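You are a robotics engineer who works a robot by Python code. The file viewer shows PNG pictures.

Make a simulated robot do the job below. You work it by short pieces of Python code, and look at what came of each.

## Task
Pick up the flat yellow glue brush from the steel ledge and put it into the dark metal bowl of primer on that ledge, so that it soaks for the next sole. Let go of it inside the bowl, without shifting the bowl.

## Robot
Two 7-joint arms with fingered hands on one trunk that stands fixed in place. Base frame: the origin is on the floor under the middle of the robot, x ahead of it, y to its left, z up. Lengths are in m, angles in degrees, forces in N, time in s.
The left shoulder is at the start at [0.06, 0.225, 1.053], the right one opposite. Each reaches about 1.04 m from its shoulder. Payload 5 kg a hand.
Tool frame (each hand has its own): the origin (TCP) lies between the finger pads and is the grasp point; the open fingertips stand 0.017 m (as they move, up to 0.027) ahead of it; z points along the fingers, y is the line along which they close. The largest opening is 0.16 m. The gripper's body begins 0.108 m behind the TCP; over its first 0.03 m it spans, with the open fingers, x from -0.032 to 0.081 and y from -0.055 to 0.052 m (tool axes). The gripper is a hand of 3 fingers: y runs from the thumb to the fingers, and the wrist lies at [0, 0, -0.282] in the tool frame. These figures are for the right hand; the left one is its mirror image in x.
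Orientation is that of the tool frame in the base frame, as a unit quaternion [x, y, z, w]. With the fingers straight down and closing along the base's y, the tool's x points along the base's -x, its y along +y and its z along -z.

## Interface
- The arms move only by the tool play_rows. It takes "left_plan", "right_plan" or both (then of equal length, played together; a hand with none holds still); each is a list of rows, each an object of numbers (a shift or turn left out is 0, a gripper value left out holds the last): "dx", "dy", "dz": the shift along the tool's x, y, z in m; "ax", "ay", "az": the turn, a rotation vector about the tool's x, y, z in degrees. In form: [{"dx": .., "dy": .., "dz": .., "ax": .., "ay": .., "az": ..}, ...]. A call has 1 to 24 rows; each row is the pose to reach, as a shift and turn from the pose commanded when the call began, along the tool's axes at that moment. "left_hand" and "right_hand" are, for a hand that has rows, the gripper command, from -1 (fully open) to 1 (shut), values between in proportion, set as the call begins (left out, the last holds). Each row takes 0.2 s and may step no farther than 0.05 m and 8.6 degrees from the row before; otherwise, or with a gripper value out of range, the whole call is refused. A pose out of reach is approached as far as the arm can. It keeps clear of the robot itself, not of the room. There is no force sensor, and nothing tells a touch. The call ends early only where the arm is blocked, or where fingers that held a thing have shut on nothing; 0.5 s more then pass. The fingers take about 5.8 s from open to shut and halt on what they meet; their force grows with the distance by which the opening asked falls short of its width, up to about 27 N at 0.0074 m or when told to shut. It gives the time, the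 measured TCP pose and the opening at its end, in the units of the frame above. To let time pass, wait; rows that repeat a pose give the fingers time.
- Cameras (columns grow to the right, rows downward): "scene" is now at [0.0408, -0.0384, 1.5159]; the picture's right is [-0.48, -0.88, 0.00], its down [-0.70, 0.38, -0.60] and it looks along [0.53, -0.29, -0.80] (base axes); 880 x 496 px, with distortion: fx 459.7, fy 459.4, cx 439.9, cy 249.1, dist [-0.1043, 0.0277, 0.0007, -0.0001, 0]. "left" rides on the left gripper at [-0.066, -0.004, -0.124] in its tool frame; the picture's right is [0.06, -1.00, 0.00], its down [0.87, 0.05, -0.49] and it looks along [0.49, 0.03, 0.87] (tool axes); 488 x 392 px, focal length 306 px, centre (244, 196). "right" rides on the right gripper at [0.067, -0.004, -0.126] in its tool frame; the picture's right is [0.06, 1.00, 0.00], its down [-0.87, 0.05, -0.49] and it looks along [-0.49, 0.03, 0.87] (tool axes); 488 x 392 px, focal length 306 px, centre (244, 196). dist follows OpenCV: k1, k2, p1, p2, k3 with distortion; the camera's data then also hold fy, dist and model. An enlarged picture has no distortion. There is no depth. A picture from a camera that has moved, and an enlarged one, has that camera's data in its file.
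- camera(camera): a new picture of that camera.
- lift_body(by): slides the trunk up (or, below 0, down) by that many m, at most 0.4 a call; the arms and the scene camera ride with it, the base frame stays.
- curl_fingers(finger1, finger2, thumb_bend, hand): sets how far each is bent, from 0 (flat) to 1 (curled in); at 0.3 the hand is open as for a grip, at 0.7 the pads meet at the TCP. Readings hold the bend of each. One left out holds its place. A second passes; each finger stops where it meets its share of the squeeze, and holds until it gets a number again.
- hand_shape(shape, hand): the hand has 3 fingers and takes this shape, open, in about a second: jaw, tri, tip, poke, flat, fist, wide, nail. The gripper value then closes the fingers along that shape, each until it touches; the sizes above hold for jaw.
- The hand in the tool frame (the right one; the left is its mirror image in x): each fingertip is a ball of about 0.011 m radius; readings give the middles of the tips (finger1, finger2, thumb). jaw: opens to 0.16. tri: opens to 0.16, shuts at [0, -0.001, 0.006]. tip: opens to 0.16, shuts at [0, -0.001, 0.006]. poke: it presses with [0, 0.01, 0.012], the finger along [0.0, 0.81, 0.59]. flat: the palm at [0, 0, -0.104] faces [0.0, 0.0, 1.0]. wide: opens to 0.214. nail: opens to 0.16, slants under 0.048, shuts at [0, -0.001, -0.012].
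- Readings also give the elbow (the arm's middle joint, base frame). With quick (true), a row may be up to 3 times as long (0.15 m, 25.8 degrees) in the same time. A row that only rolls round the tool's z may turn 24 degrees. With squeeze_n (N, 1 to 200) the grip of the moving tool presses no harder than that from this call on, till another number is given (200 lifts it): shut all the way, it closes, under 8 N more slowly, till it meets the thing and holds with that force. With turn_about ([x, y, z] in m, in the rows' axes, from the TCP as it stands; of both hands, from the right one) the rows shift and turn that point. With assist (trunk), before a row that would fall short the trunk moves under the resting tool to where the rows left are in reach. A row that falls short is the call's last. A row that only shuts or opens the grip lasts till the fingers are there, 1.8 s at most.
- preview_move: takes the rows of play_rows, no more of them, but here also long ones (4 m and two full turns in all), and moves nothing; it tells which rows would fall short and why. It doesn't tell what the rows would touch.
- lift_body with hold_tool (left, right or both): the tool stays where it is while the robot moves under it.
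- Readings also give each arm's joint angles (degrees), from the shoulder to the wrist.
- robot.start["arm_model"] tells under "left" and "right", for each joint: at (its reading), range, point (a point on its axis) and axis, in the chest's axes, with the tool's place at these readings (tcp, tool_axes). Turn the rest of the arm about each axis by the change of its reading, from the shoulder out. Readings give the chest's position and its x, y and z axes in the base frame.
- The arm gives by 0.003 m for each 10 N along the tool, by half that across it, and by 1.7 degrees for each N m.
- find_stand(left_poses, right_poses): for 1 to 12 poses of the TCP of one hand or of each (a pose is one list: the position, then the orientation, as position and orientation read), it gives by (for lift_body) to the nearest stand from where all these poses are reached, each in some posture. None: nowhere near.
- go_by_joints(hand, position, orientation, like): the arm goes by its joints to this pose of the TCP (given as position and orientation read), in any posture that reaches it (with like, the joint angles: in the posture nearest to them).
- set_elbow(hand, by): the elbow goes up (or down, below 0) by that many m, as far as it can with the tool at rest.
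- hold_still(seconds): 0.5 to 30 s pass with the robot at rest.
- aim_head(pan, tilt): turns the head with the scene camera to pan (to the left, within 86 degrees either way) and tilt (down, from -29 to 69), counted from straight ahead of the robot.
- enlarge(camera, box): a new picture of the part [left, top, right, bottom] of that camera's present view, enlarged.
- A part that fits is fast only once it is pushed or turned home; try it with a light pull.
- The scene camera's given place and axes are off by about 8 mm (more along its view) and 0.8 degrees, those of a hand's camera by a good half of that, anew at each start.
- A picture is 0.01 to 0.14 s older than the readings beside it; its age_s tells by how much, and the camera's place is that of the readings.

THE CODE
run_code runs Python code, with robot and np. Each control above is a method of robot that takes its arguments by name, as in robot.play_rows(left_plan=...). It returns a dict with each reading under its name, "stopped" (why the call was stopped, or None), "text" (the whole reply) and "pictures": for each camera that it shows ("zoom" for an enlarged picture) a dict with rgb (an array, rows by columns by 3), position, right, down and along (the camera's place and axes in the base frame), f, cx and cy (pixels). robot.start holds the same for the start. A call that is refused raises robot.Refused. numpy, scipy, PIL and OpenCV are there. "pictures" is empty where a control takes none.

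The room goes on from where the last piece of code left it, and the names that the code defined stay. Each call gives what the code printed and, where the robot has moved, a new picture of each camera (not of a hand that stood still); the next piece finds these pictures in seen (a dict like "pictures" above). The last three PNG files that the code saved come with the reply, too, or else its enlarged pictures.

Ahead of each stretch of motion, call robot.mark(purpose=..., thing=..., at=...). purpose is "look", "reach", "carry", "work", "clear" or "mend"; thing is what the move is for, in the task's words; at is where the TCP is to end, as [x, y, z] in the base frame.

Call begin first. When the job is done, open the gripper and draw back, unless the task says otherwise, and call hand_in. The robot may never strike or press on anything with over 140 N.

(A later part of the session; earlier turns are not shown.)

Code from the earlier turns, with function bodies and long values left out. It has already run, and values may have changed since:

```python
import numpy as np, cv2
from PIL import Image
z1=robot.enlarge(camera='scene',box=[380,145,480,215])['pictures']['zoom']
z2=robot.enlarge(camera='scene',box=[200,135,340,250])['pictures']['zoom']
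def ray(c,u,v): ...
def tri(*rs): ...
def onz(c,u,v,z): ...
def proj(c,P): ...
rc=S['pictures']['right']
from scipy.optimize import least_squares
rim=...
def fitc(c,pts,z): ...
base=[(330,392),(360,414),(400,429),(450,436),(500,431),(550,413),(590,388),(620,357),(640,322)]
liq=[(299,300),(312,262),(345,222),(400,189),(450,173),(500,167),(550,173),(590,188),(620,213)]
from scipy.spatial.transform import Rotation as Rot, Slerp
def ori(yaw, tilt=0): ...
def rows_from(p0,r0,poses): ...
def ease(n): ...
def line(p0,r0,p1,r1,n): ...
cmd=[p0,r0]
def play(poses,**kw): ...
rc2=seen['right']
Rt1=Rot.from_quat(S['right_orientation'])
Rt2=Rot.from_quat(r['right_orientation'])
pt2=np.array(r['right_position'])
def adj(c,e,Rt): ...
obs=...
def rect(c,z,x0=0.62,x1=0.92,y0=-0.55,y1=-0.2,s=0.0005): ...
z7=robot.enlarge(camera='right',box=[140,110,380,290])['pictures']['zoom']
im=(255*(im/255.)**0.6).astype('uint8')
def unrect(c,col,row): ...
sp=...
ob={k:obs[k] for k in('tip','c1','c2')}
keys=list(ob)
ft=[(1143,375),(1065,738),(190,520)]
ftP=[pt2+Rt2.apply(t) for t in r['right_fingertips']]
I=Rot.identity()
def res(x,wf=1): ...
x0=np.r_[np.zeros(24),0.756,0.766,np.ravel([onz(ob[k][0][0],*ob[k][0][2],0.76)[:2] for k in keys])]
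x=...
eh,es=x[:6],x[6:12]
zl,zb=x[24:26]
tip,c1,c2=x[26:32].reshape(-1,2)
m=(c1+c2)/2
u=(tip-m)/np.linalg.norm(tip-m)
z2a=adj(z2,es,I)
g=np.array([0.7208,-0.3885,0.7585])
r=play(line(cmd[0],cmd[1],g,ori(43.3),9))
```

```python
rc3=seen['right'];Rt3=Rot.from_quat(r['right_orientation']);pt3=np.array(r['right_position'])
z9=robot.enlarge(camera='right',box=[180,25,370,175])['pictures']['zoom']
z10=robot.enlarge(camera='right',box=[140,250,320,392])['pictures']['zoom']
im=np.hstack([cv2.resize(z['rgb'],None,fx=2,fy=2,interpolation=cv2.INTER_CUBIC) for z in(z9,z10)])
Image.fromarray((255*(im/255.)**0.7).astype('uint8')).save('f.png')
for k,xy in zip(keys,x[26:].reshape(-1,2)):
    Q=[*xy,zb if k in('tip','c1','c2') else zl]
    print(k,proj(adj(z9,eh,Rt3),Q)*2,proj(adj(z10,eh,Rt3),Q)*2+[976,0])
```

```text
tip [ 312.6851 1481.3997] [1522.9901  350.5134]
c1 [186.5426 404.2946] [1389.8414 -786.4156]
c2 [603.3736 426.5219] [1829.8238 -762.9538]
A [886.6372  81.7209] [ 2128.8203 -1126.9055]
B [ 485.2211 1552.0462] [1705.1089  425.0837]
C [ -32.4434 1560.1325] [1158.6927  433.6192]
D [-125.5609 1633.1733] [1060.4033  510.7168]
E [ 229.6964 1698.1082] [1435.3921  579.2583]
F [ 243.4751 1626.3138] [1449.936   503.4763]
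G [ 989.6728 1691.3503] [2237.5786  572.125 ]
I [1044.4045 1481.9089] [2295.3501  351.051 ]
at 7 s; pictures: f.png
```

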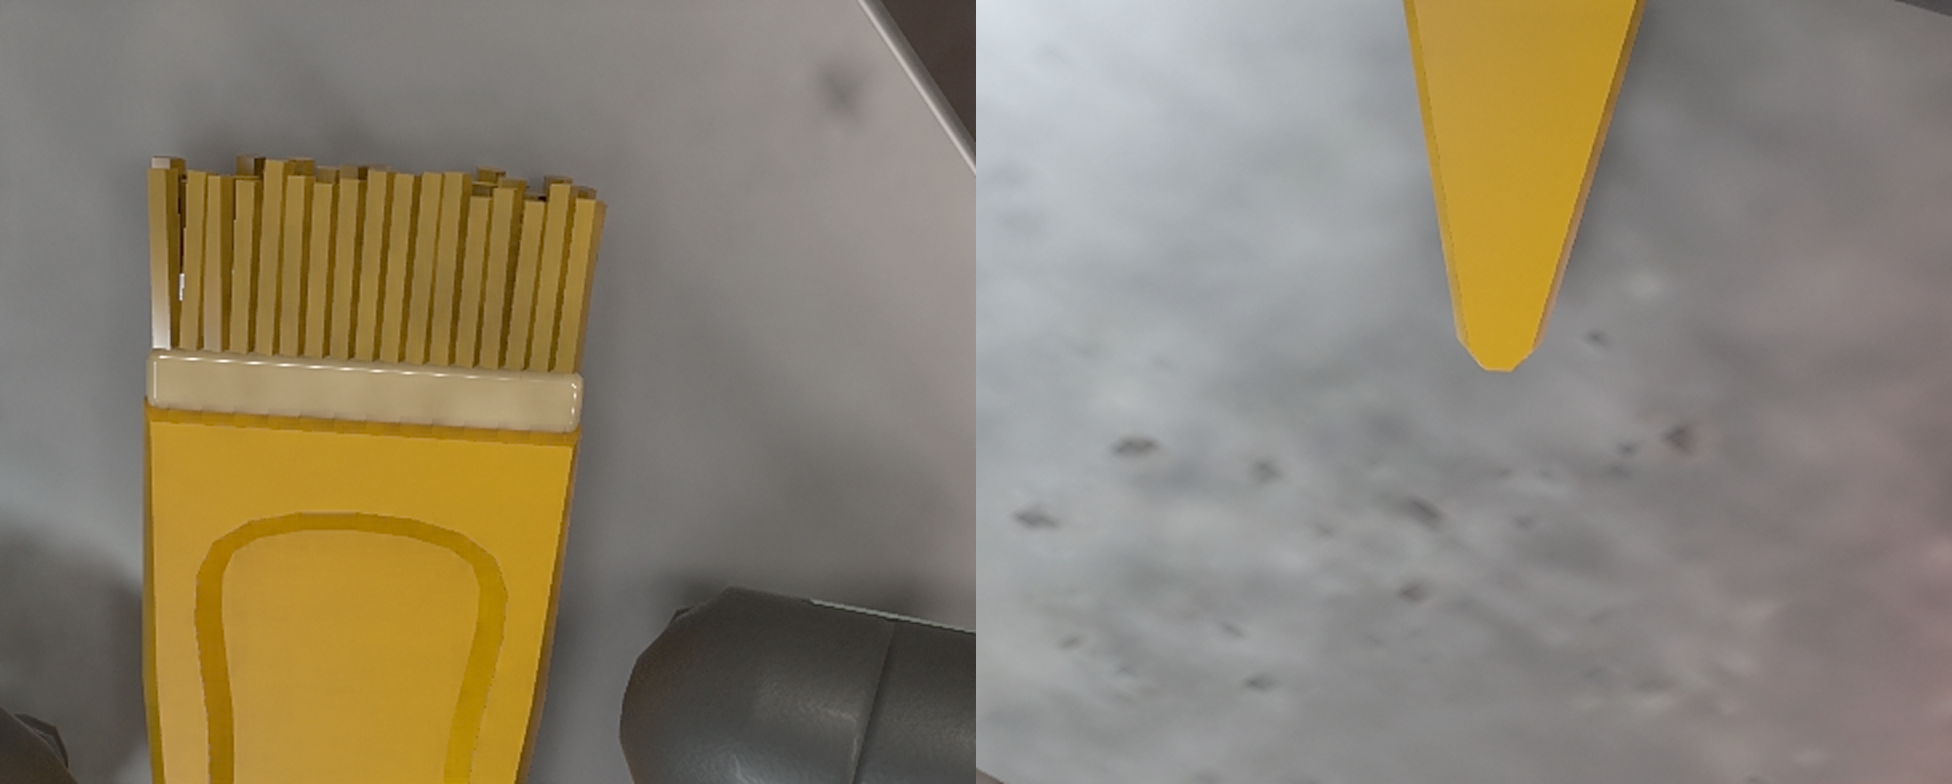

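```python
new={'tip':(z10,((1498-976)/2,368/2)),'c1':(z9,(152/2,421/2)),'c2':(z9,(572/2,446/2)),'A':(z9,(840/2,92/2)),'B':(z10,((1680-976)/2,438/2)),'C':(z10,((1134-976)/2,446/2)),'D':(z10,((1036-976)/2,518/2)),'E':(z10,((1412-976)/2,593/2)),'F':(z10,((1423-976)/2,512/2))}
ob2={k:list(v)+([(new[k][0],3,np.array(new[k][1]))] if k in new else []) for k,v in ob.items()}
Rts={1:Rt1,2:Rt2,3:Rt3}
def res2(x,wf=1):
    eh,es=x[:6],x[6:12];E={i:x[6+6*i:12+6*i] for i in(1,2,3)};zl,zb=x[30:32];P=x[32:].reshape(-1,2);o=[]
    for k,xy in zip(keys,P):
        Q=[*xy,zb if k in('tip','c1','c2') else zl]
        for c,i,p in ob2[k]:
            cc=adj(c,es,I) if i==0 else adj(c,eh+E[i],Rts[i])
            o+=list((proj(cc,Q)-p)/c['f']/(0.0008,0.0015,0.002,0.002)[i])
    for Q,p in zip(ftP,ft): o+=list(wf*(proj(adj(z7,eh,Rt2),Q)-np.array(p)/3)/z7['f']/0.005)
    o+=list(eh[:3]/0.003)+list(eh[3:]/0.005)+list(es[:3]/0.006)+list(es[3:]/0.009)
    for e in E.values():o+=list(e[:3]/0.0008)+list(e[3:]/0.003)
    return np.array(o)
x0=np.r_[np.zeros(30),x[24:]]
for wf in(0,1):
    f=least_squares(res2,x0,args=(wf,),x_scale=0.001);y=f.x;sd=np.sqrt(np.diag(np.linalg.inv(f.jac.T@f.jac)))
    print('cost',f.cost,'eh',y[:6],'es',y[6:12],'z',y[30:32],sd[30:32]);print(y[12:30].reshape(3,6));print(y[32:38].reshape(-1,2))
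```

```text
cost 13.071078463278832 eh [-0.0016  0.0011  0.0002  0.0038 -0.0012  0.0005] es [ 0.     -0.0001  0.0009  0.001  -0.0007  0.0001] z [0.7575 0.7663] [0.0033 0.0033]
[[-0.0001 -0.0001 -0.      0.0004 -0.0007  0.0008]
 [-0.0003 -0.0007 -0.      0.0025 -0.0009 -0.0002]
 [ 0.0003  0.0009  0.0001 -0.0015  0.0012 -0.0004]]
[[ 0.7797 -0.3321]
 [ 0.7047 -0.4241]
 [ 0.6831 -0.4012]]
cost 15.58925977680899 eh [-0.0029 -0.003  -0.0013  0.0025 -0.0034 -0.0001] es [ 0.     -0.0006  0.0026 -0.0002 -0.0025  0.0009] z [0.7586 0.7674] [0.0018 0.0018]
[[-0.0004  0.0003 -0.0001 -0.0017 -0.0022  0.    ]
 [ 0.     -0.0007 -0.0001  0.0028 -0.0004 -0.0001]
 [ 0.0005  0.0009  0.0002 -0.0014  0.0019 -0.0003]]
[[ 0.7837 -0.3337]
 [ 0.7084 -0.4261]
 [ 0.6867 -0.4031]]
at 7 s; pictures: none, as the robot has not moved
```

```python
g2=cmd[0]+[0,0,-0.002]
robot.mark(purpose='reach',thing='flat yellow glue brush',at=list(map(float,g2)))
r=play([(g2,cmd[1])]*5,right_hand=1,squeeze_n=5)
z8=robot.enlarge(camera='scene',box=[390,145,480,205])['pictures']['zoom']
```

```text
cmd [ 0.7208 -0.3885  0.7565] [-0.3689  0.9295  0.      0.    ] stopped None
clock 8.5
right_position [0.7215, -0.3888, 0.7577]
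right_orientation [-0.367, 0.93, 0.001, -0.001]
right_width 0.0275
right_shape nail
right_bend [0.69, 0.7, 0.53]
right_fingertips [[0.0156, 0.0234, -0.0121], [-0.015, 0.0225, -0.0114], [0.0, -0.0269, -0.0138]]
right_joint angles [14.1, 56.4, 1.2, 64.2, -42.9, 67.1, -152.0]
right_elbow [0.4065, -0.3702, 1.2005]
at 8 s; pictures: scene, right, 022_zoom.png
```

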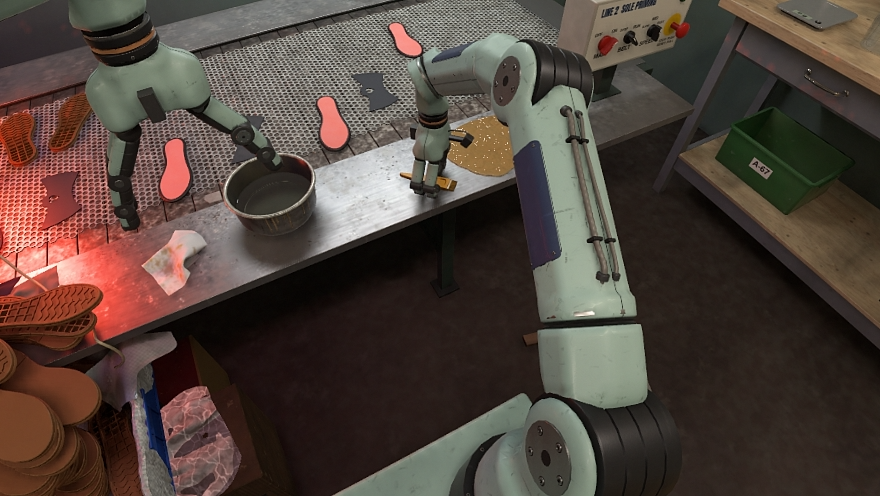

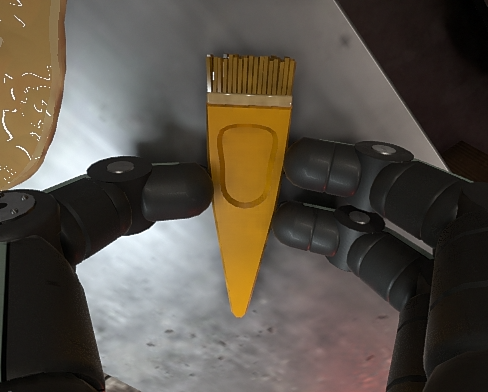

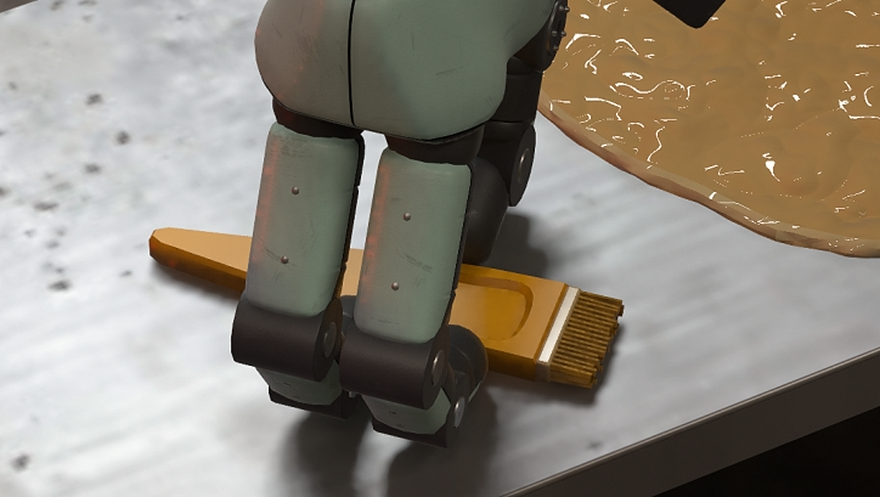

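```python
robot.mark(purpose='carry',thing='flat yellow glue brush',at=list(map(float,g2+[0,0,0.044])))
r=play([(g2+[0,0,d],cmd[1]) for d in (0.004,0.012,0.020,0.028,0.036,0.044)])
z8=robot.enlarge(camera='scene',box=[385,135,475,195])['pictures']['zoom']
```

```text
cmd [ 0.7208 -0.3885  0.8005] [-0.3689  0.9295  0.      0.    ] stopped None
clock 10.2
right_position [0.7225, -0.3893, 0.8015]
right_orientation [-0.368, 0.93, 0.001, 0.0]
right_width 0.0267
right_shape nail
right_bend [0.69, 0.7, 0.53]
right_fingertips [[0.0156, 0.0234, -0.0121], [-0.015, 0.0225, -0.0114], [-0.0003, -0.0262, -0.013]]
right_joint angles [12.9, 53.1, 1.2, 63.7, -43.5, 71.8, -154.1]
right_elbow [0.3946, -0.3702, 1.2239]
at 10 s; pictures: scene, right, 025_zoom.png
```

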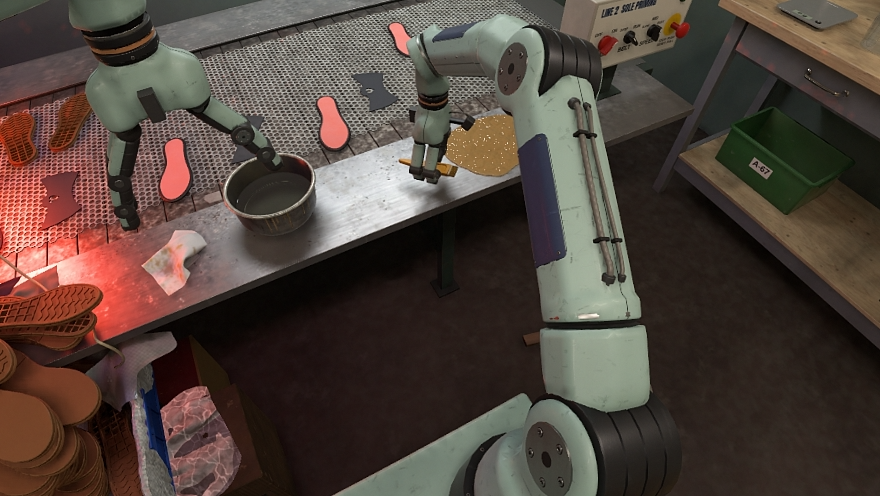

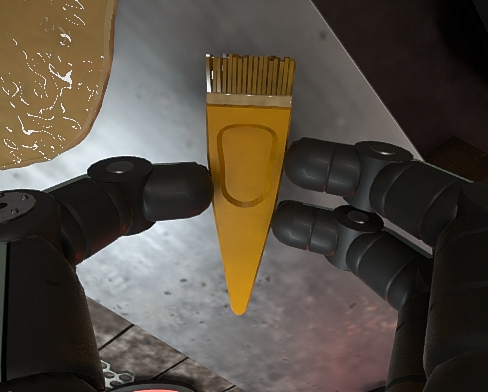

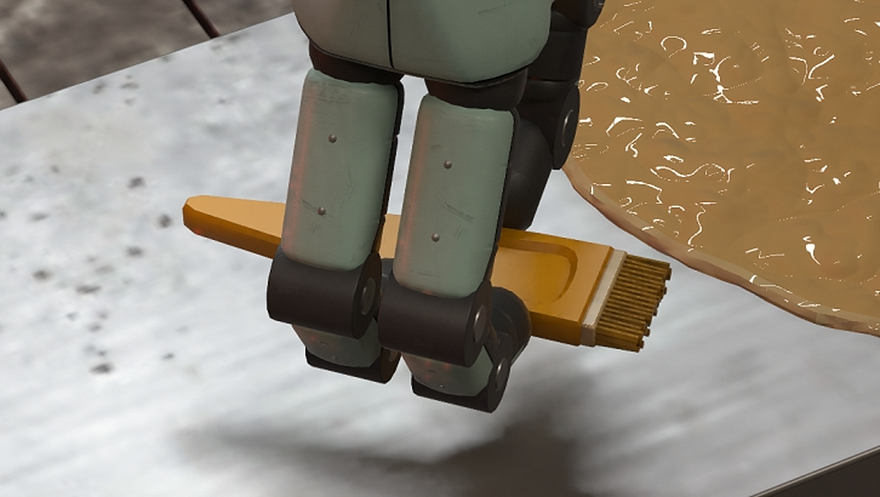

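```python
eh,es=y[:6],y[6:12]
Rt4=Rot.from_quat(r['right_orientation']);pt4=np.array(r['right_position']);rc4=adj(seen['right'],eh,Rt4)
P,e=tri(ray(rc4,382,149),ray(adj(z8,es,I),483,326));print('f1 knuckle',Rt4.inv().apply(P-pt4),e)
def onx(u,v,X):
    p,d=ray(rc4,u,v);p=Rt4.inv().apply(p-pt4);d=Rt4.inv().apply(d);return p+d*(X-p[0])/d[0]
print(onx(382,149,0.027),onx(412,153,0.027),onx(119,166,0.013),onx(87,172,0.013))
z2a=adj(z2,es,I)
for z in (0.825,0.83): print(z,*fitc(z2a,rim,z))
print('base',*fitc(z2a,base,0.758))
bc=np.array([0.828,-0.0475]);ud=np.array([np.cos(np.radians(43.3)),np.sin(np.radians(43.3))])
end=np.array([*(bc-0.010*ud),0.885])
A=cmd[0];B=A+[0.005,0.015,0.12];C=end+[-0.04,-0.13,0.035]
sl=Slerp([0,1],Rot.concatenate([cmd[1],ori(43.3,24)]))
path=[((1-s)**3*A+3*(1-s)**2*s*B+3*(1-s)*s*s*C+s**3*end,sl(s)) for s in ease(18)]
for p,_ in path: print(p,round(np.linalg.norm(p[:2]-bc),3))
print(robot.preview_move(right_plan=rows_from(cmd[0],cmd[1],path))['text'])
```

```text
f1 knuckle [ 0.0245  0.0438 -0.0304] [0.004679728629999938, 0.004679728629999919]
[ 0.027   0.0464 -0.0235] [ 0.027   0.0564 -0.0258] [ 0.013  -0.0507 -0.0212] [ 0.013  -0.0598 -0.0278]
0.825 [ 0.8335 -0.0479  0.1004] 0.0008972439598244141
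0.83 [ 0.8278 -0.0478  0.0996] 0.0008907754259120126
base [ 0.8297 -0.0474  0.0866] 0.000701089779072016
[ 0.7209 -0.3881  0.8037] 0.357
[ 0.7215 -0.3864  0.8124] 0.355
[ 0.7227 -0.3824  0.8252] 0.351
[ 0.7249 -0.375   0.8403] 0.343
[ 0.7285 -0.363   0.8561] 0.331
[ 0.7336 -0.3458  0.871 ] 0.313
[ 0.7403 -0.3232  0.8839] 0.289
[ 0.7484 -0.2958  0.894 ] 0.261
[ 0.7576 -0.2646  0.9009] 0.228
[ 0.7676 -0.2309  0.9046] 0.193
[ 0.7778 -0.1966  0.9053] 0.157
[ 0.7877 -0.1633  0.9038] 0.123
[ 0.7969 -0.1327  0.9005] 0.091
[ 0.805  -0.1059  0.8964] 0.063
[ 0.8116 -0.0841  0.8922] 0.04
[ 0.8166 -0.0679  0.8885] 0.023
[ 0.8196 -0.0578  0.8859] 0.013
[ 0.8207 -0.0544  0.885 ] 0.01
every row is in reach
right fingertips at the last pose, as now bent (base frame): [[0.791, -0.05, 0.891], [0.812, -0.033, 0.903], [0.835, -0.077, 0.898]]
at 10 s; pictures: scene
```

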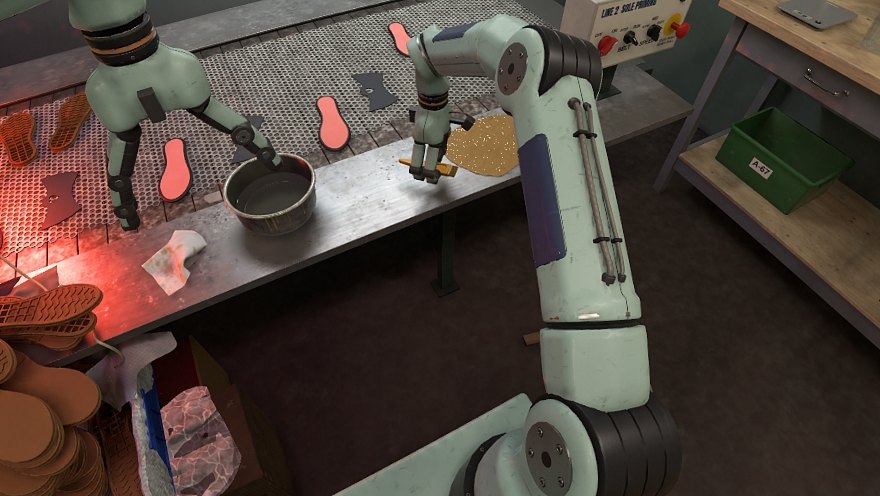

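```python
robot.mark(purpose='carry',thing='flat yellow glue brush',at=list(map(float,end)))
r=play(path)
z8=robot.enlarge(camera='scene',box=[200,115,350,245])['pictures']['zoom']
```

```text
cmd [ 0.8207 -0.0544  0.885 ] [-0.3609  0.9091  0.0767  0.1932] stopped stopped in row 8 (right hand): the held thing left the tool; the commanded pose is now the measured one
clock 12.1
right_position [0.7416, -0.3152, 0.8883]
right_orientation [-0.366, 0.928, 0.025, 0.068]
right_width 0.0109
right_shape nail
right_bend [0.73, 0.73, 0.58]
right_fingertips [[0.0146, 0.0149, -0.012], [-0.0147, 0.014, -0.0121], [0.0006, -0.0181, -0.013]]
right_joint angles [9.2, 45.9, 5.5, 67.6, -39.9, 71.0, -150.3]
right_elbow [0.3712, -0.3552, 1.2731]
at 12 s; pictures: scene, right, 030_zoom.png
```

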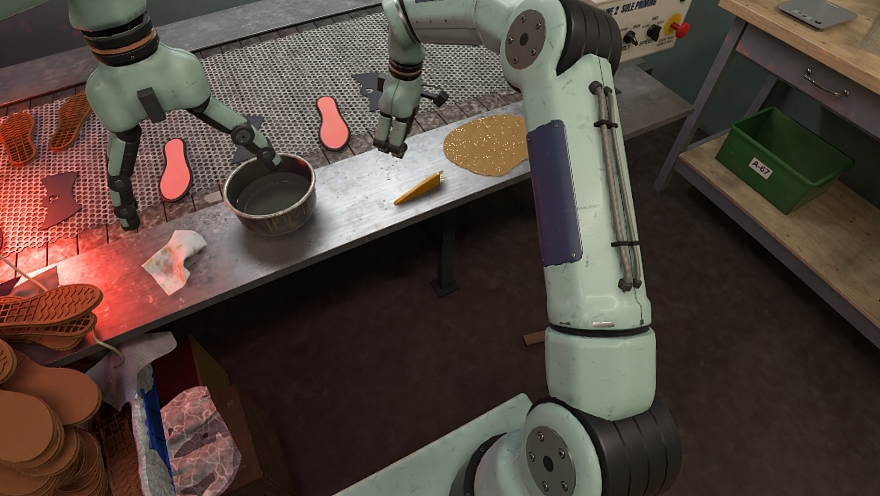

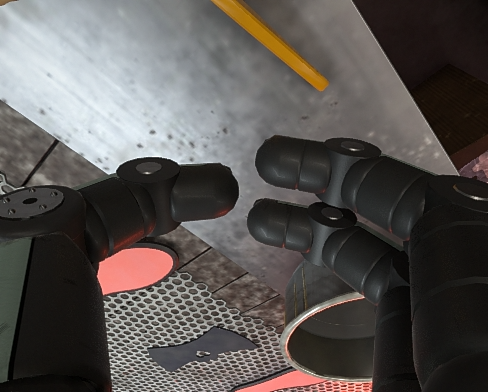

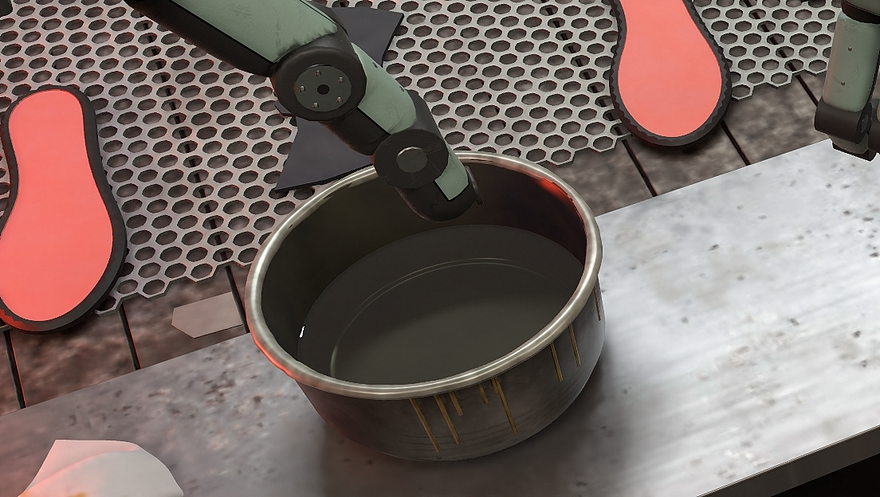

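```python
Rt5=Rot.from_quat(r['right_orientation']);pt5=np.array(r['right_position']);cmd[0],cmd[1]=pt5,Rt5
rc5=seen['right']
z11=robot.enlarge(camera='scene',box=[375,160,465,215])['pictures']['zoom']
z12=robot.enlarge(camera='right',box=[195,0,345,120])['pictures']['zoom']
z13=robot.enlarge(camera='scene',box=[360,115,430,165])['pictures']['zoom']
```

```text
at 12 s; pictures: 032_zoom.png, 033_zoom.png, 034_zoom.png
```

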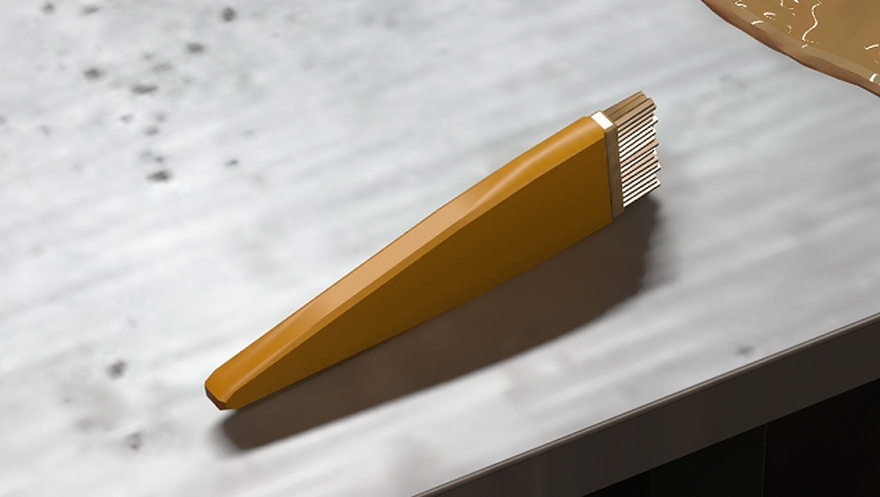

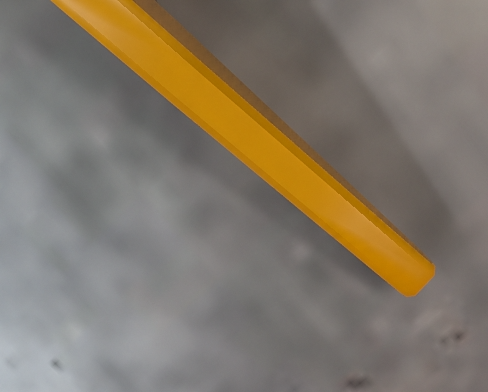

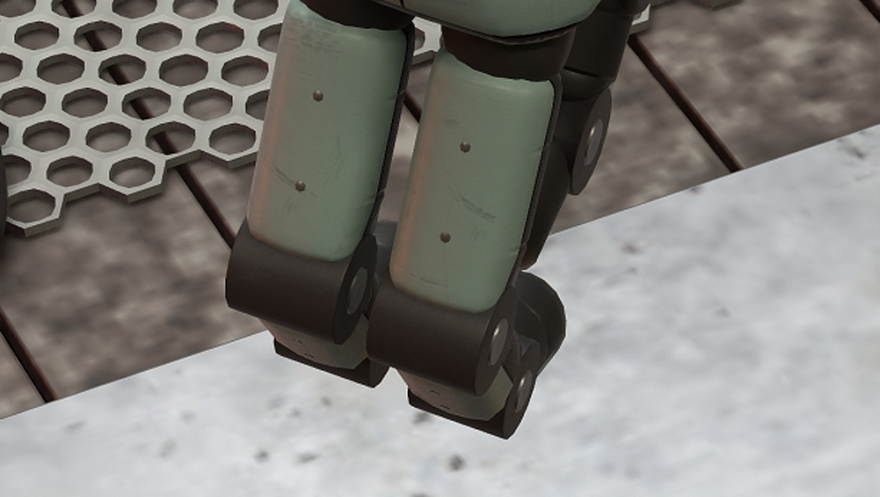

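```python
s11=adj(z11,es,I);h12=adj(z12,eh,Rt5);h5=adj(rc5,eh,Rt5)
print('tip top',*tri(ray(s11,214,386),ray(h12,422,281)))
print('spot I',*tri(ray(s11,117,369),ray(h12,356,383)))
print('spot A',onz(s11,744,350,0.758),y[32:].reshape(-1,2)[3])
bot=[onz(s11,*p,0.759) for p in [(235,408),(300,379),(400,334),(470,301)]]
for b in bot: print('bottom',b)
d=bot[-1]-bot[0];d/=np.linalg.norm(d);nn=np.array([-d[1],d[0],0]);print(d,nn)
def onpl(c,u,v,P0,n):
    p,dd=ray(c,u,v);return p+dd*((P0-p)@n)/(dd@n)
for p in [(604,135),(611,222),(540,180),(480,215),(400,272),(320,333),(228,400),(540,262),(660,186),(653,104)]:
    print(p,onpl(s11,*p,bot[0],nn))
for p,z in [((52,0),0.781),((133,0),0.781),((403,294),0.766),((434,265),0.766)]: print('hand',p,onz(h12,*p,z))
```

```text
tip top [ 0.6968 -0.2798  0.7728] [0.0004238217011503865, 0.0004238217011502001]
spot I [ 0.7245 -0.2646  0.7606] [0.0002225922647043442, 0.00022259226470436647]
spot A [ 0.6576 -0.4073  0.758 ] [ 0.6568 -0.4067]
bottom [ 0.7001 -0.2855  0.759 ]
bottom [ 0.7012 -0.304   0.759 ]
bottom [ 0.7031 -0.333   0.759 ]
bottom [ 0.7049 -0.3538  0.759 ]
[ 0.0708 -0.9975  0.    ] [0.9975 0.0708 0.    ]
(604, 135) [ 0.7078 -0.3943  0.7959]
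(611, 222) [ 0.7079 -0.3963  0.7643]
(540, 180) [ 0.7065 -0.3754  0.7903]
(480, 215) [ 0.7052 -0.3577  0.7875]
(400, 272) [ 0.7035 -0.3342  0.7803]
(320, 333) [ 0.7019 -0.3107  0.7717]
(228, 400) [ 0.7    -0.2838  0.7629]
(540, 262) [ 0.7064 -0.3748  0.7616]
(660, 186) [ 0.709  -0.4112  0.7693]
(653, 104) [ 0.7088 -0.4089  0.7991]
hand (52, 0) [ 0.7172 -0.3759  0.781 ]
hand (133, 0) [ 0.706  -0.3653  0.781 ]
hand (403, 294) [ 0.7019 -0.2779  0.766 ]
hand (434, 265) [ 0.6927 -0.2786  0.766 ]
at 12 s; pictures: none, as the robot has not moved
```

```python
# far face (silhouette of top edge, camera is on the near side) and near face
far=[onz(h12,52,0,0.787),onz(h12,403,294,0.771)];print(far)
d=far[0]-far[1];d[2]=0;d/=np.linalg.norm(d);nn=np.array([-d[1],d[0],0]);print(d,nn,np.degrees(np.arctan2(-d[1],-d[0])))
P0=far[1]-0.0095*nn
for p in [(604,135),(611,222),(540,180),(480,215),(400,272),(320,333),(228,400),(235,408),(400,334),(470,301),(540,262),(660,186),(653,104)]:
    print(p,onpl(s11,*p,P0,nn))
for p in [(588,116),(500,166),(400,234),(300,311),(208,378)]: print('far',p,onpl(s11,*p,far[1],nn))
for yaw in (97,-83):
    G=np.array([0.708,-0.36,0.782])
    poses=[(G+[0,0,0.07],ori(yaw)),(G,ori(yaw)),(G+[0,0,0.1],ori(yaw)),([0.825,-0.055,0.89],ori(yaw,10)),([0.825,-0.055,0.795],ori(yaw,10))]
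    print(yaw,robot.preview_move(right_plan=rows_from(cmd[0],cmd[1],poses))['text'])
```

```text
[array([ 0.7164, -0.3759,  0.787 ]), array([ 0.7016, -0.2799,  0.771 ])]
[ 0.1527 -0.9883  0.    ] [0.9883 0.1527 0.    ] 98.78434049234033
(604, 135) [ 0.7098 -0.3954  0.7938]
(611, 222) [ 0.7101 -0.3975  0.7619]
(540, 180) [ 0.7067 -0.3755  0.79  ]
(480, 215) [ 0.7039 -0.3571  0.789 ]
(400, 272) [ 0.7001 -0.3327  0.7841]
(320, 333) [ 0.6964 -0.3084  0.7779]
(228, 400) [ 0.6921 -0.2809  0.7719]
(235, 408) [ 0.6924 -0.2826  0.7679]
(400, 334) [ 0.6999 -0.3316  0.7627]
(470, 301) [ 0.7032 -0.353   0.7609]
(540, 262) [ 0.7066 -0.3749  0.7613]
(660, 186) [ 0.7125 -0.4132  0.7653]
(653, 104) [ 0.7122 -0.4107  0.7955]
far (588, 116) [ 0.7195 -0.396   0.7919]
far (500, 166) [ 0.7153 -0.3687  0.7907]
far (400, 234) [ 0.7105 -0.338   0.7856]
far (300, 311) [ 0.7058 -0.3075  0.7775]
far (208, 378) [ 0.7015 -0.2798  0.7714]
97 right hand would fall short: row 1, 2, 3, 4, 5 (row 1: joint 7 at its end (1 is at the shoulder); short by 0.028 m and 23.0 degrees; no clear posture reaches the last pose from here; it does with the tool turned by [4.0, -29.0, -5.0] degrees about the base axes; with assist the robot looks for a place from which the rows are in reach)
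right fingertips at the last pose, as now bent (base frame): [[0.814, -0.073, 0.805], [0.813, -0.043, 0.809], [0.839, -0.055, 0.808]]
-83 right hand would fall short: row 4, 5 (row 4: the arm is stretched; short by 0.064 m and 3.0 degrees; no clear posture reaches the last pose from here; it does with the tool turned by [24.0, -18.0, 4.0] degrees about the base axes; with assist the robot looks for a place from which the rows are in reach)
right fingertips at the last pose, as now bent (base frame): [[0.834, -0.036, 0.805], [0.836, -0.066, 0.809], [0.809, -0.054, 0.808]]
at 12 s; pictures: scene
```

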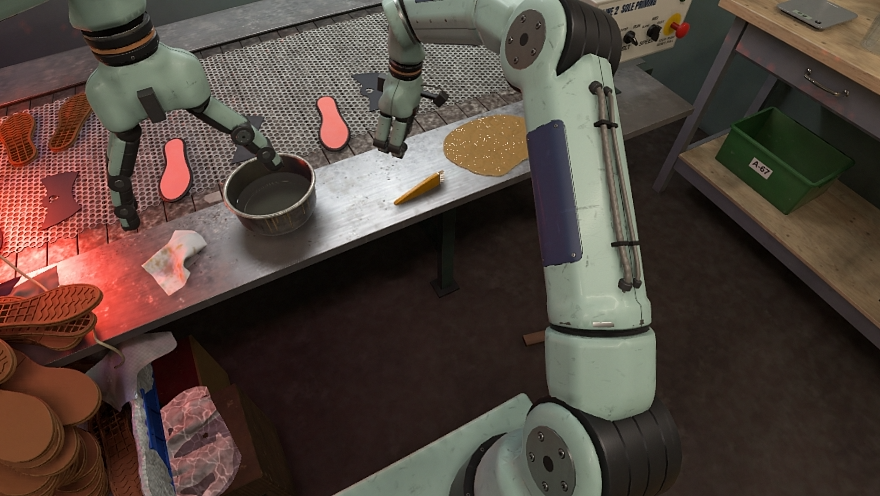

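```python
G=np.array([0.7083,-0.354,0.785])
for yaw,t in ((-115,-28),(-125,-28),(-137,-28)):
    poses=[(G+[0,0,0.065],ori(-81.2)),(G,ori(-81.2)),(G+[0,0,0.1],ori(-81.2)),([0.823,-0.055,0.90],ori(yaw,t)),([0.823,-0.055,0.81],ori(yaw,t))]
    w=poses[-1][0]+poses[-1][1].apply([0,0,-0.282])
    print(yaw,w,np.linalg.norm(w-[0.06,-0.225,1.053]),robot.preview_move(right_plan=rows_from(cmd[0],cmd[1],poses))['text'])
path=line(cmd[0],cmd[1],G+[0,0,0.06],ori(-81.2),23)
print(max(np.degrees((a[1].inv()*b[1]).magnitude()) for a,b in zip(path,path[1:])))
print(robot.preview_move(right_plan=rows_from(cmd[0],cmd[1],path))['text'])
```

```text
-115 [ 0.767 -0.175  1.059] 0.7088410986998956 every row is in reach
right fingertips at the last pose, as now bent (base frame): [[0.836, -0.053, 0.828], [0.823, -0.076, 0.813], [0.806, -0.054, 0.822]]
-125 [ 0.7471 -0.1634  1.059 ] 0.6898412604792884 every row is in reach
right fingertips at the last pose, as now bent (base frame): [[0.836, -0.055, 0.828], [0.82, -0.076, 0.813], [0.806, -0.051, 0.822]]
-137 [ 0.7262 -0.1453  1.059 ] 0.6709538944942511 right hand would fall short: row 4, 5 (row 4: joint 7 at its end (1 is at the shoulder); short by 0.105 m and 98.0 degrees; another posture of the arm reaches the last pose; with assist the robot looks for a place from which the rows are in reach)
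right fingertips at the last pose, as now bent (base frame): [[0.836, -0.058, 0.828], [0.815, -0.075, 0.813], [0.807, -0.048, 0.822]]
8.108411890750192
every row is in reach
right fingertips at the last pose, as now bent (base frame): [[0.717, -0.337, 0.857], [0.72, -0.367, 0.856], [0.693, -0.356, 0.858]]
at 12 s; pictures: scene
```

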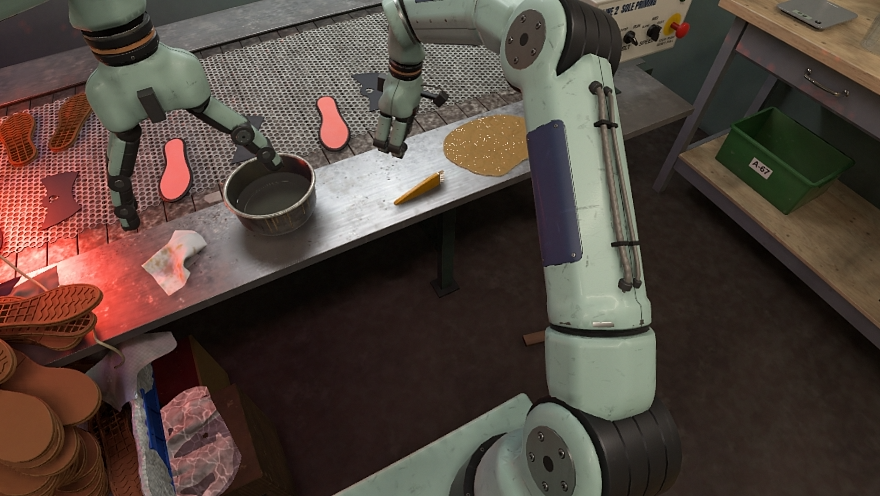

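```python
def play(poses,**kw):
    r=robot.play_rows(right_plan=rows_from(cmd[0],cmd[1],poses),**kw)
    if r['stopped']: cmd[0],cmd[1]=np.array(r['right_position']),Rot.from_quat(r['right_orientation'])
    else: cmd[0],cmd[1]=np.array(poses[-1][0]),poses[-1][1]
    print('cmd',cmd[0],cmd[1].as_quat(),'stopped',r['stopped'])
    for k in r:
        if k.startswith('right_') or k=='clock': print(k,r[k])
    return r
robot.mark(purpose='mend',thing='flat yellow glue brush',at=list(map(float,G)))
r=robot.hand_shape(shape='jaw',hand='right');print(r['right_width'],r['right_position'],r['right_orientation'],r['clock'])
r=play(path,right_hand=0.55)
z14=robot.enlarge(camera='scene',box=[375,150,465,215])['pictures']['zoom']
```

```text
0.1575 [0.7414, -0.3155, 0.8881] [-0.366, 0.928, 0.026, 0.069] 13.2
cmd [ 0.7083 -0.354   0.845 ] [0.6508 0.7593 0.     0.    ] stopped None
clock 18.1
right_position [0.7089, -0.3528, 0.8453]
right_orientation [0.65, 0.76, 0.003, -0.001]
right_width 0.0371
right_shape jaw
right_bend [0.61, 0.61, 0.6]
right_fingertips [[0.0151, 0.029, 0.0073], [-0.0146, 0.0285, 0.0058], [-0.0004, -0.0306, 0.0049]]
right_joint angles [-3.5, 49.4, -22.3, 69.7, -22.3, 69.4, -37.3]
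right_elbow [0.3917, -0.3, 1.2764]
at 18 s; pictures: scene, right, 045_zoom.png
```

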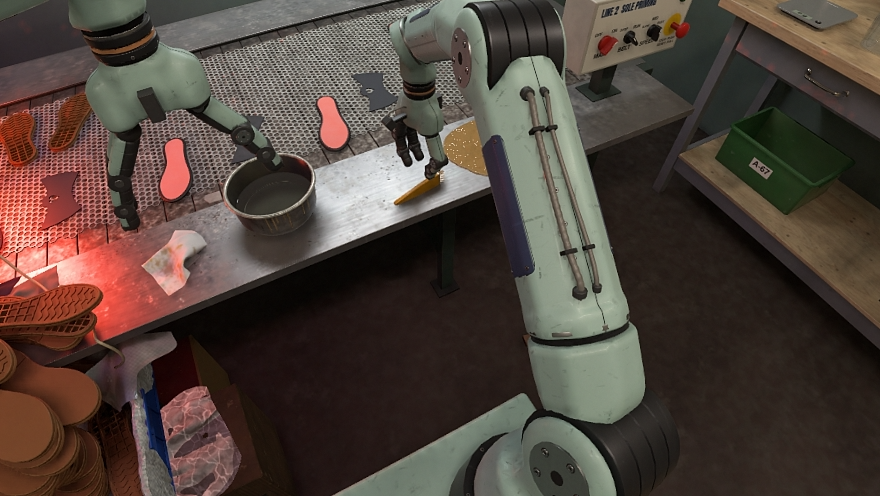

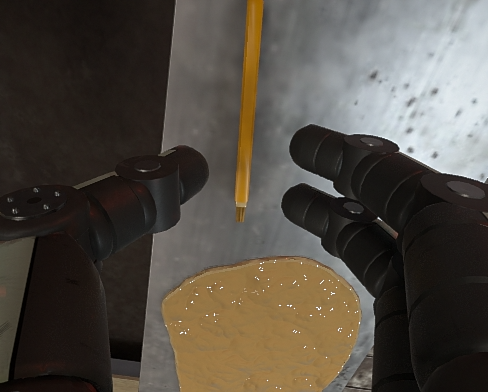

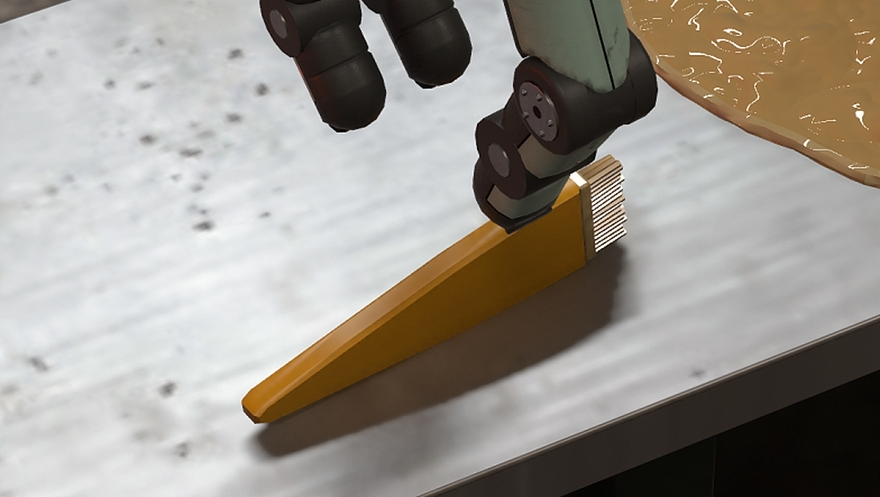

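```python
Rt6=Rot.from_quat(r['right_orientation']);pt6=np.array(r['right_position']);h6=adj(seen['right'],eh,Rt6)
im=h6['rgb'].astype(int)
for v,z in ((5,0.775),(60,0.782),(120,0.788),(160,0.791),(195,0.793)):
    row=im[v,220:280];m=np.where((row[:,0]-row[:,2])>50)[0];uc=220+(m.min()+m.max()+1)/2
    P=onz(h6,uc,v,z);print(v,uc,len(m),P,Rt6.inv().apply(P-pt6))
for t in r['right_fingertips']: print(proj(h6,pt6+Rt6.apply(t)),proj(adj(z14,es,I),pt6+Rt6.apply(t)))
print(tri(ray(h6,241,205),ray(adj(z14,es,I),578,180)))
```

```text
5 255.5 17 [ 0.6963 -0.2811  0.775 ] [ 0.0724 -0.0015  0.0707]
60 251.0 16 [ 0.6999 -0.308   0.782 ] [ 0.0453 -0.0022  0.0635]
120 247.5 15 [ 0.7051 -0.3406  0.788 ] [ 0.0123 -0.0021  0.0574]
160 244.0 14 [ 0.7084 -0.3655  0.791 ] [-0.0127 -0.0027  0.0542]
195 242.0 14 [ 0.7123 -0.3897  0.793 ] [-0.0373 -0.0025  0.0521]
[315.3867 148.2938] [345.799   95.9338]
[304.7186 204.4063] [430.8338  50.7845]
[186.9636 173.5011] [512.9709 183.0109]
(array([ 0.7131, -0.3966,  0.795 ]), [0.00017264420559349664, 0.00017264420559350994])
at 18 s; pictures: none, as the robot has not moved
```

```python
G=np.array([0.7069,-0.3545,0.782])
robot.mark(purpose='mend',thing='flat yellow glue brush',at=list(map(float,G)))
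r=play(line(cmd[0],cmd[1],G,ori(-81.4),7))
z14=robot.enlarge(camera='scene',box=[375,150,465,215])['pictures']['zoom']
```

```text
cmd [ 0.7069 -0.3545  0.782 ] [0.6521 0.7581 0.     0.    ] stopped None
clock 19.9
right_position [0.7077, -0.3548, 0.7804]
right_orientation [0.65, 0.76, 0.002, 0.0]
right_width 0.0371
right_shape jaw
right_bend [0.61, 0.61, 0.6]
right_fingertips [[0.0151, 0.029, 0.0073], [-0.0146, 0.0285, 0.0058], [-0.0004, -0.0306, 0.0049]]
right_joint angles [-0.9, 53.8, -21.1, 71.2, -19.9, 61.8, -35.1]
right_elbow [0.4087, -0.3027, 1.2459]
at 20 s; pictures: scene, right, 048_zoom.png
```

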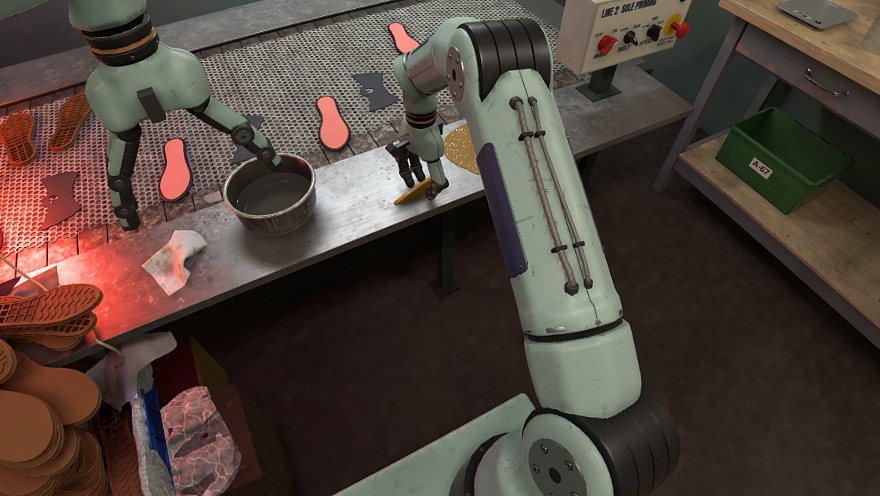

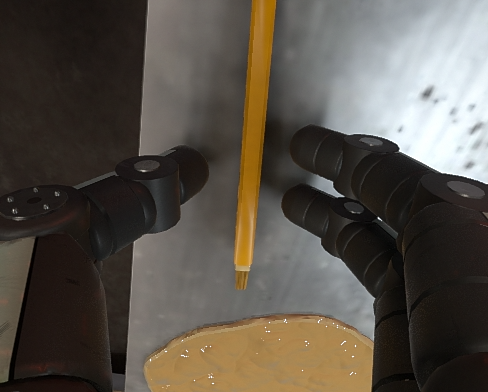

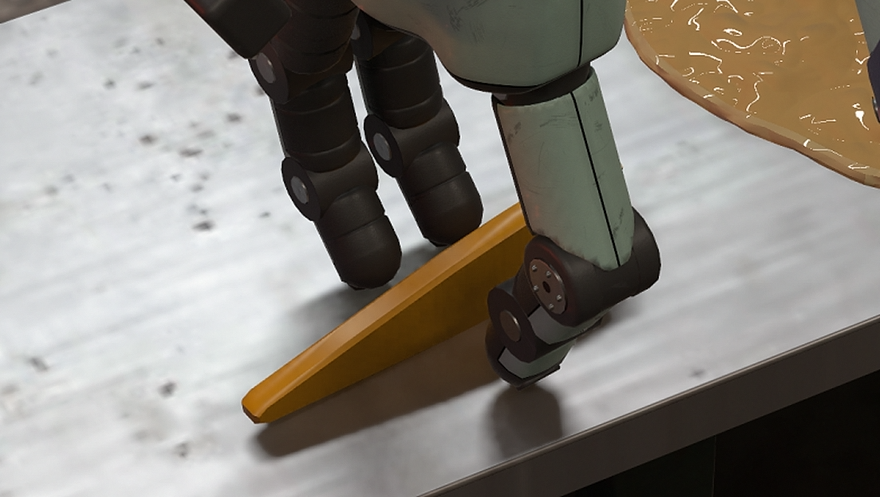

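```python
r=play([(G,cmd[1])],right_hand=1,squeeze_n=12)
z14=robot.enlarge(camera='scene',box=[375,150,465,215])['pictures']['zoom']
```

```text
cmd [ 0.7069 -0.3545  0.782 ] [0.6521 0.7581 0.     0.    ] stopped None
clock 22.1
right_position [0.7077, -0.3548, 0.7806]
right_orientation [0.651, 0.759, 0.003, 0.001]
right_width 0.007
right_shape jaw
right_bend [0.7, 0.69, 0.68]
right_fingertips [[0.0142, 0.0116, 0.0062], [-0.0149, 0.0137, 0.0063], [-0.0005, -0.0144, 0.0042]]
right_joint angles [-0.9, 53.8, -21.1, 71.2, -19.9, 61.7, -35.1]
right_elbow [0.4087, -0.3027, 1.2459]
at 22 s; pictures: scene, right, 051_zoom.png
```

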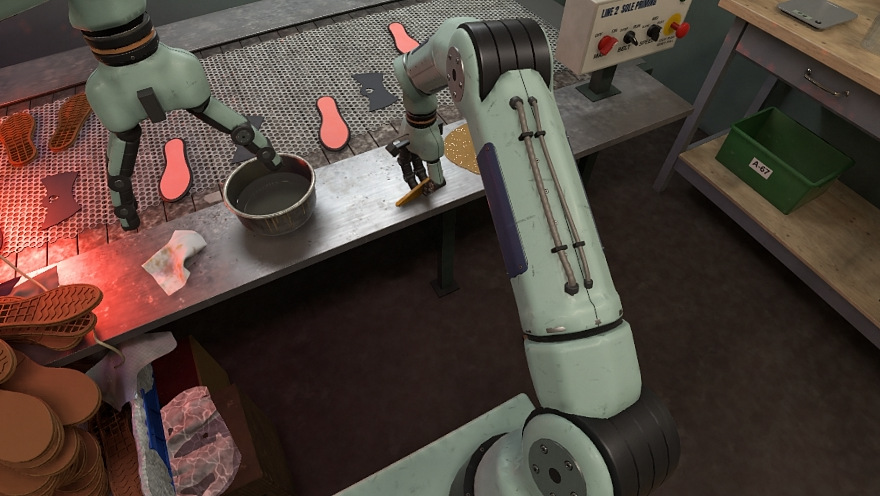

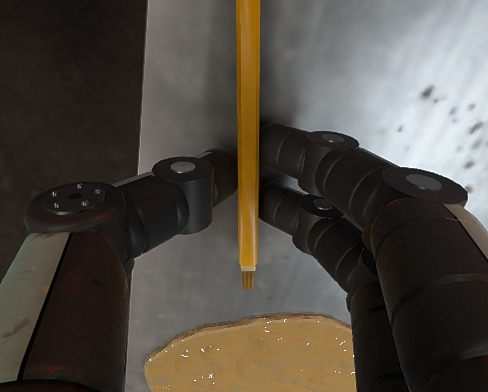

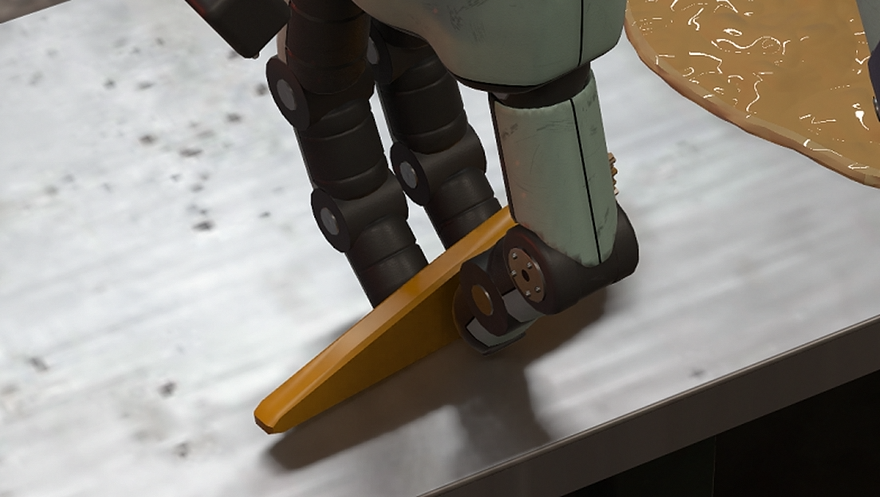

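```python
Rb=ori(-120,-28);tx=ori(-120).apply([1,0,0])[:2]
end=np.array([*(bc-0.015*tx),0.90])
A=cmd[0];B=A+[0.0,0.0,0.14];C=end+[-0.04,-0.12,0.04]
sl=Slerp([0,1],Rot.concatenate([cmd[1],Rb]))
ss=lambda t:(lambda q:q*q*(3-2*q))(np.clip((t-0.04)/0.96,0,1))
path=[((1-s)**3*A+3*(1-s)**2*s*B+3*(1-s)*s*s*C+s**3*end,sl(ss(s))) for s in ease(22)]
for p,q in path:
    pts=p+q.apply([[-0.06,0,0.016],[0.075,-0.005,0.014],[0,0,0.022]])
    print(p,pts[:,2],np.linalg.norm(pts[:,:2]-bc,axis=1))
pv=robot.preview_move(right_plan=rows_from(cmd[0],cmd[1],path))['text'];print(pv)
ok=all(not(np.linalg.norm(P[:2]-bc)<0.125 and P[2]<0.845) for p,q in path for P in p+q.apply([[-0.06,0,0.016],[0.075,-0.005,0.014],[0,0,0.022]]))
if ok and pv.startswith('every row'):
    robot.mark(purpose='carry',thing='flat yellow glue brush',at=list(map(float,end)))
    r=play(path)
    z15=robot.enlarge(camera='scene',box=[200,115,350,245])['pictures']['zoom']
```

```text
[ 0.7069 -0.3545  0.7845] [0.7685 0.7705 0.7625] [0.3831 0.2709 0.33  ]
[ 0.707  -0.3542  0.7916] [0.7756 0.7776 0.7696] [0.3828 0.2706 0.3297]
[ 0.7075 -0.3532  0.8024] [0.7864 0.7884 0.7804] [0.3817 0.2695 0.3286]
[ 0.7085 -0.3507  0.8159] [0.7997 0.8021 0.7939] [0.379  0.2665 0.3258]
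[ 0.7105 -0.346   0.831 ] [0.8143 0.8179 0.809 ] [0.3741 0.2608 0.3205]
[ 0.7136 -0.3385  0.8469] [0.8292 0.8349 0.8249] [0.3663 0.2514 0.312 ]
[ 0.7181 -0.3277  0.8624] [0.8433 0.8523 0.8405] [0.355  0.2379 0.2998]
[ 0.7239 -0.3135  0.8769] [0.8558 0.8693 0.855 ] [0.34   0.2204 0.2837]
[ 0.7311 -0.296   0.8897] [0.8661 0.8852 0.8679] [0.3212 0.1989 0.2638]
[ 0.7395 -0.2755  0.9003] [0.874  0.8995 0.8787] [0.2988 0.1744 0.2406]
[ 0.7487 -0.2525  0.9085] [0.8793 0.9117 0.8871] [0.2735 0.1476 0.2147]
[ 0.7585 -0.2279  0.9142] [0.8822 0.9214 0.8931] [0.246  0.1197 0.1871]
[ 0.7685 -0.2024  0.9175] [0.8829 0.9285 0.8967] [0.2174 0.0915 0.1588]
[ 0.7782 -0.1771  0.9186] [0.8817 0.933  0.8982] [0.1888 0.0642 0.1308]
[ 0.7875 -0.1528  0.9179] [0.8791 0.9351 0.8977] [0.1613 0.0384 0.104 ]
[ 0.7959 -0.1302  0.9157] [0.8755 0.9352 0.8959] [0.136  0.0149 0.0794]
[ 0.8032 -0.1101  0.9126] [0.8714 0.9337 0.893 ] [0.1137 0.0069 0.0576]
[ 0.8093 -0.0929  0.9091] [0.8673 0.9311 0.8896] [0.0949 0.0243 0.0391]
[ 0.8142 -0.0791  0.9056] [0.8635 0.9282 0.8862] [0.08   0.0386 0.0244]
[ 0.8177 -0.069   0.9027] [0.8604 0.9255 0.8833] [0.0693 0.0492 0.0136]
[ 0.8198 -0.0627  0.9007] [0.8584 0.9236 0.8813] [0.0627 0.0557 0.0069]
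[ 0.8205 -0.0605  0.9   ] [0.8577 0.9228 0.8806] [0.0605 0.058  0.0047]
every row is in reach
right fingertips at the last pose, as now bent (base frame): [[0.838, -0.052, 0.902], [0.827, -0.076, 0.888], [0.808, -0.052, 0.897]]
cmd [ 0.8205 -0.0605  0.9   ] [ 0.8403  0.4851  0.2095 -0.121 ] stopped None
clock 26.8
right_position [0.8197, -0.0611, 0.8995]
right_orientation [0.839, 0.488, 0.208, -0.122]
right_width 0.0067
right_shape jaw
right_bend [0.7, 0.69, 0.68]
right_fingertips [[0.0144, 0.0103, 0.0057], [-0.0154, 0.0131, 0.0066], [-0.0005, -0.0144, 0.0042]]
right_joint angles [-14.2, 58.9, -17.6, 56.0, 5.2, 63.5, 5.5]
right_elbow [0.4155, -0.2152, 1.2468]
at 27 s; pictures: scene, right, 055_zoom.png
```

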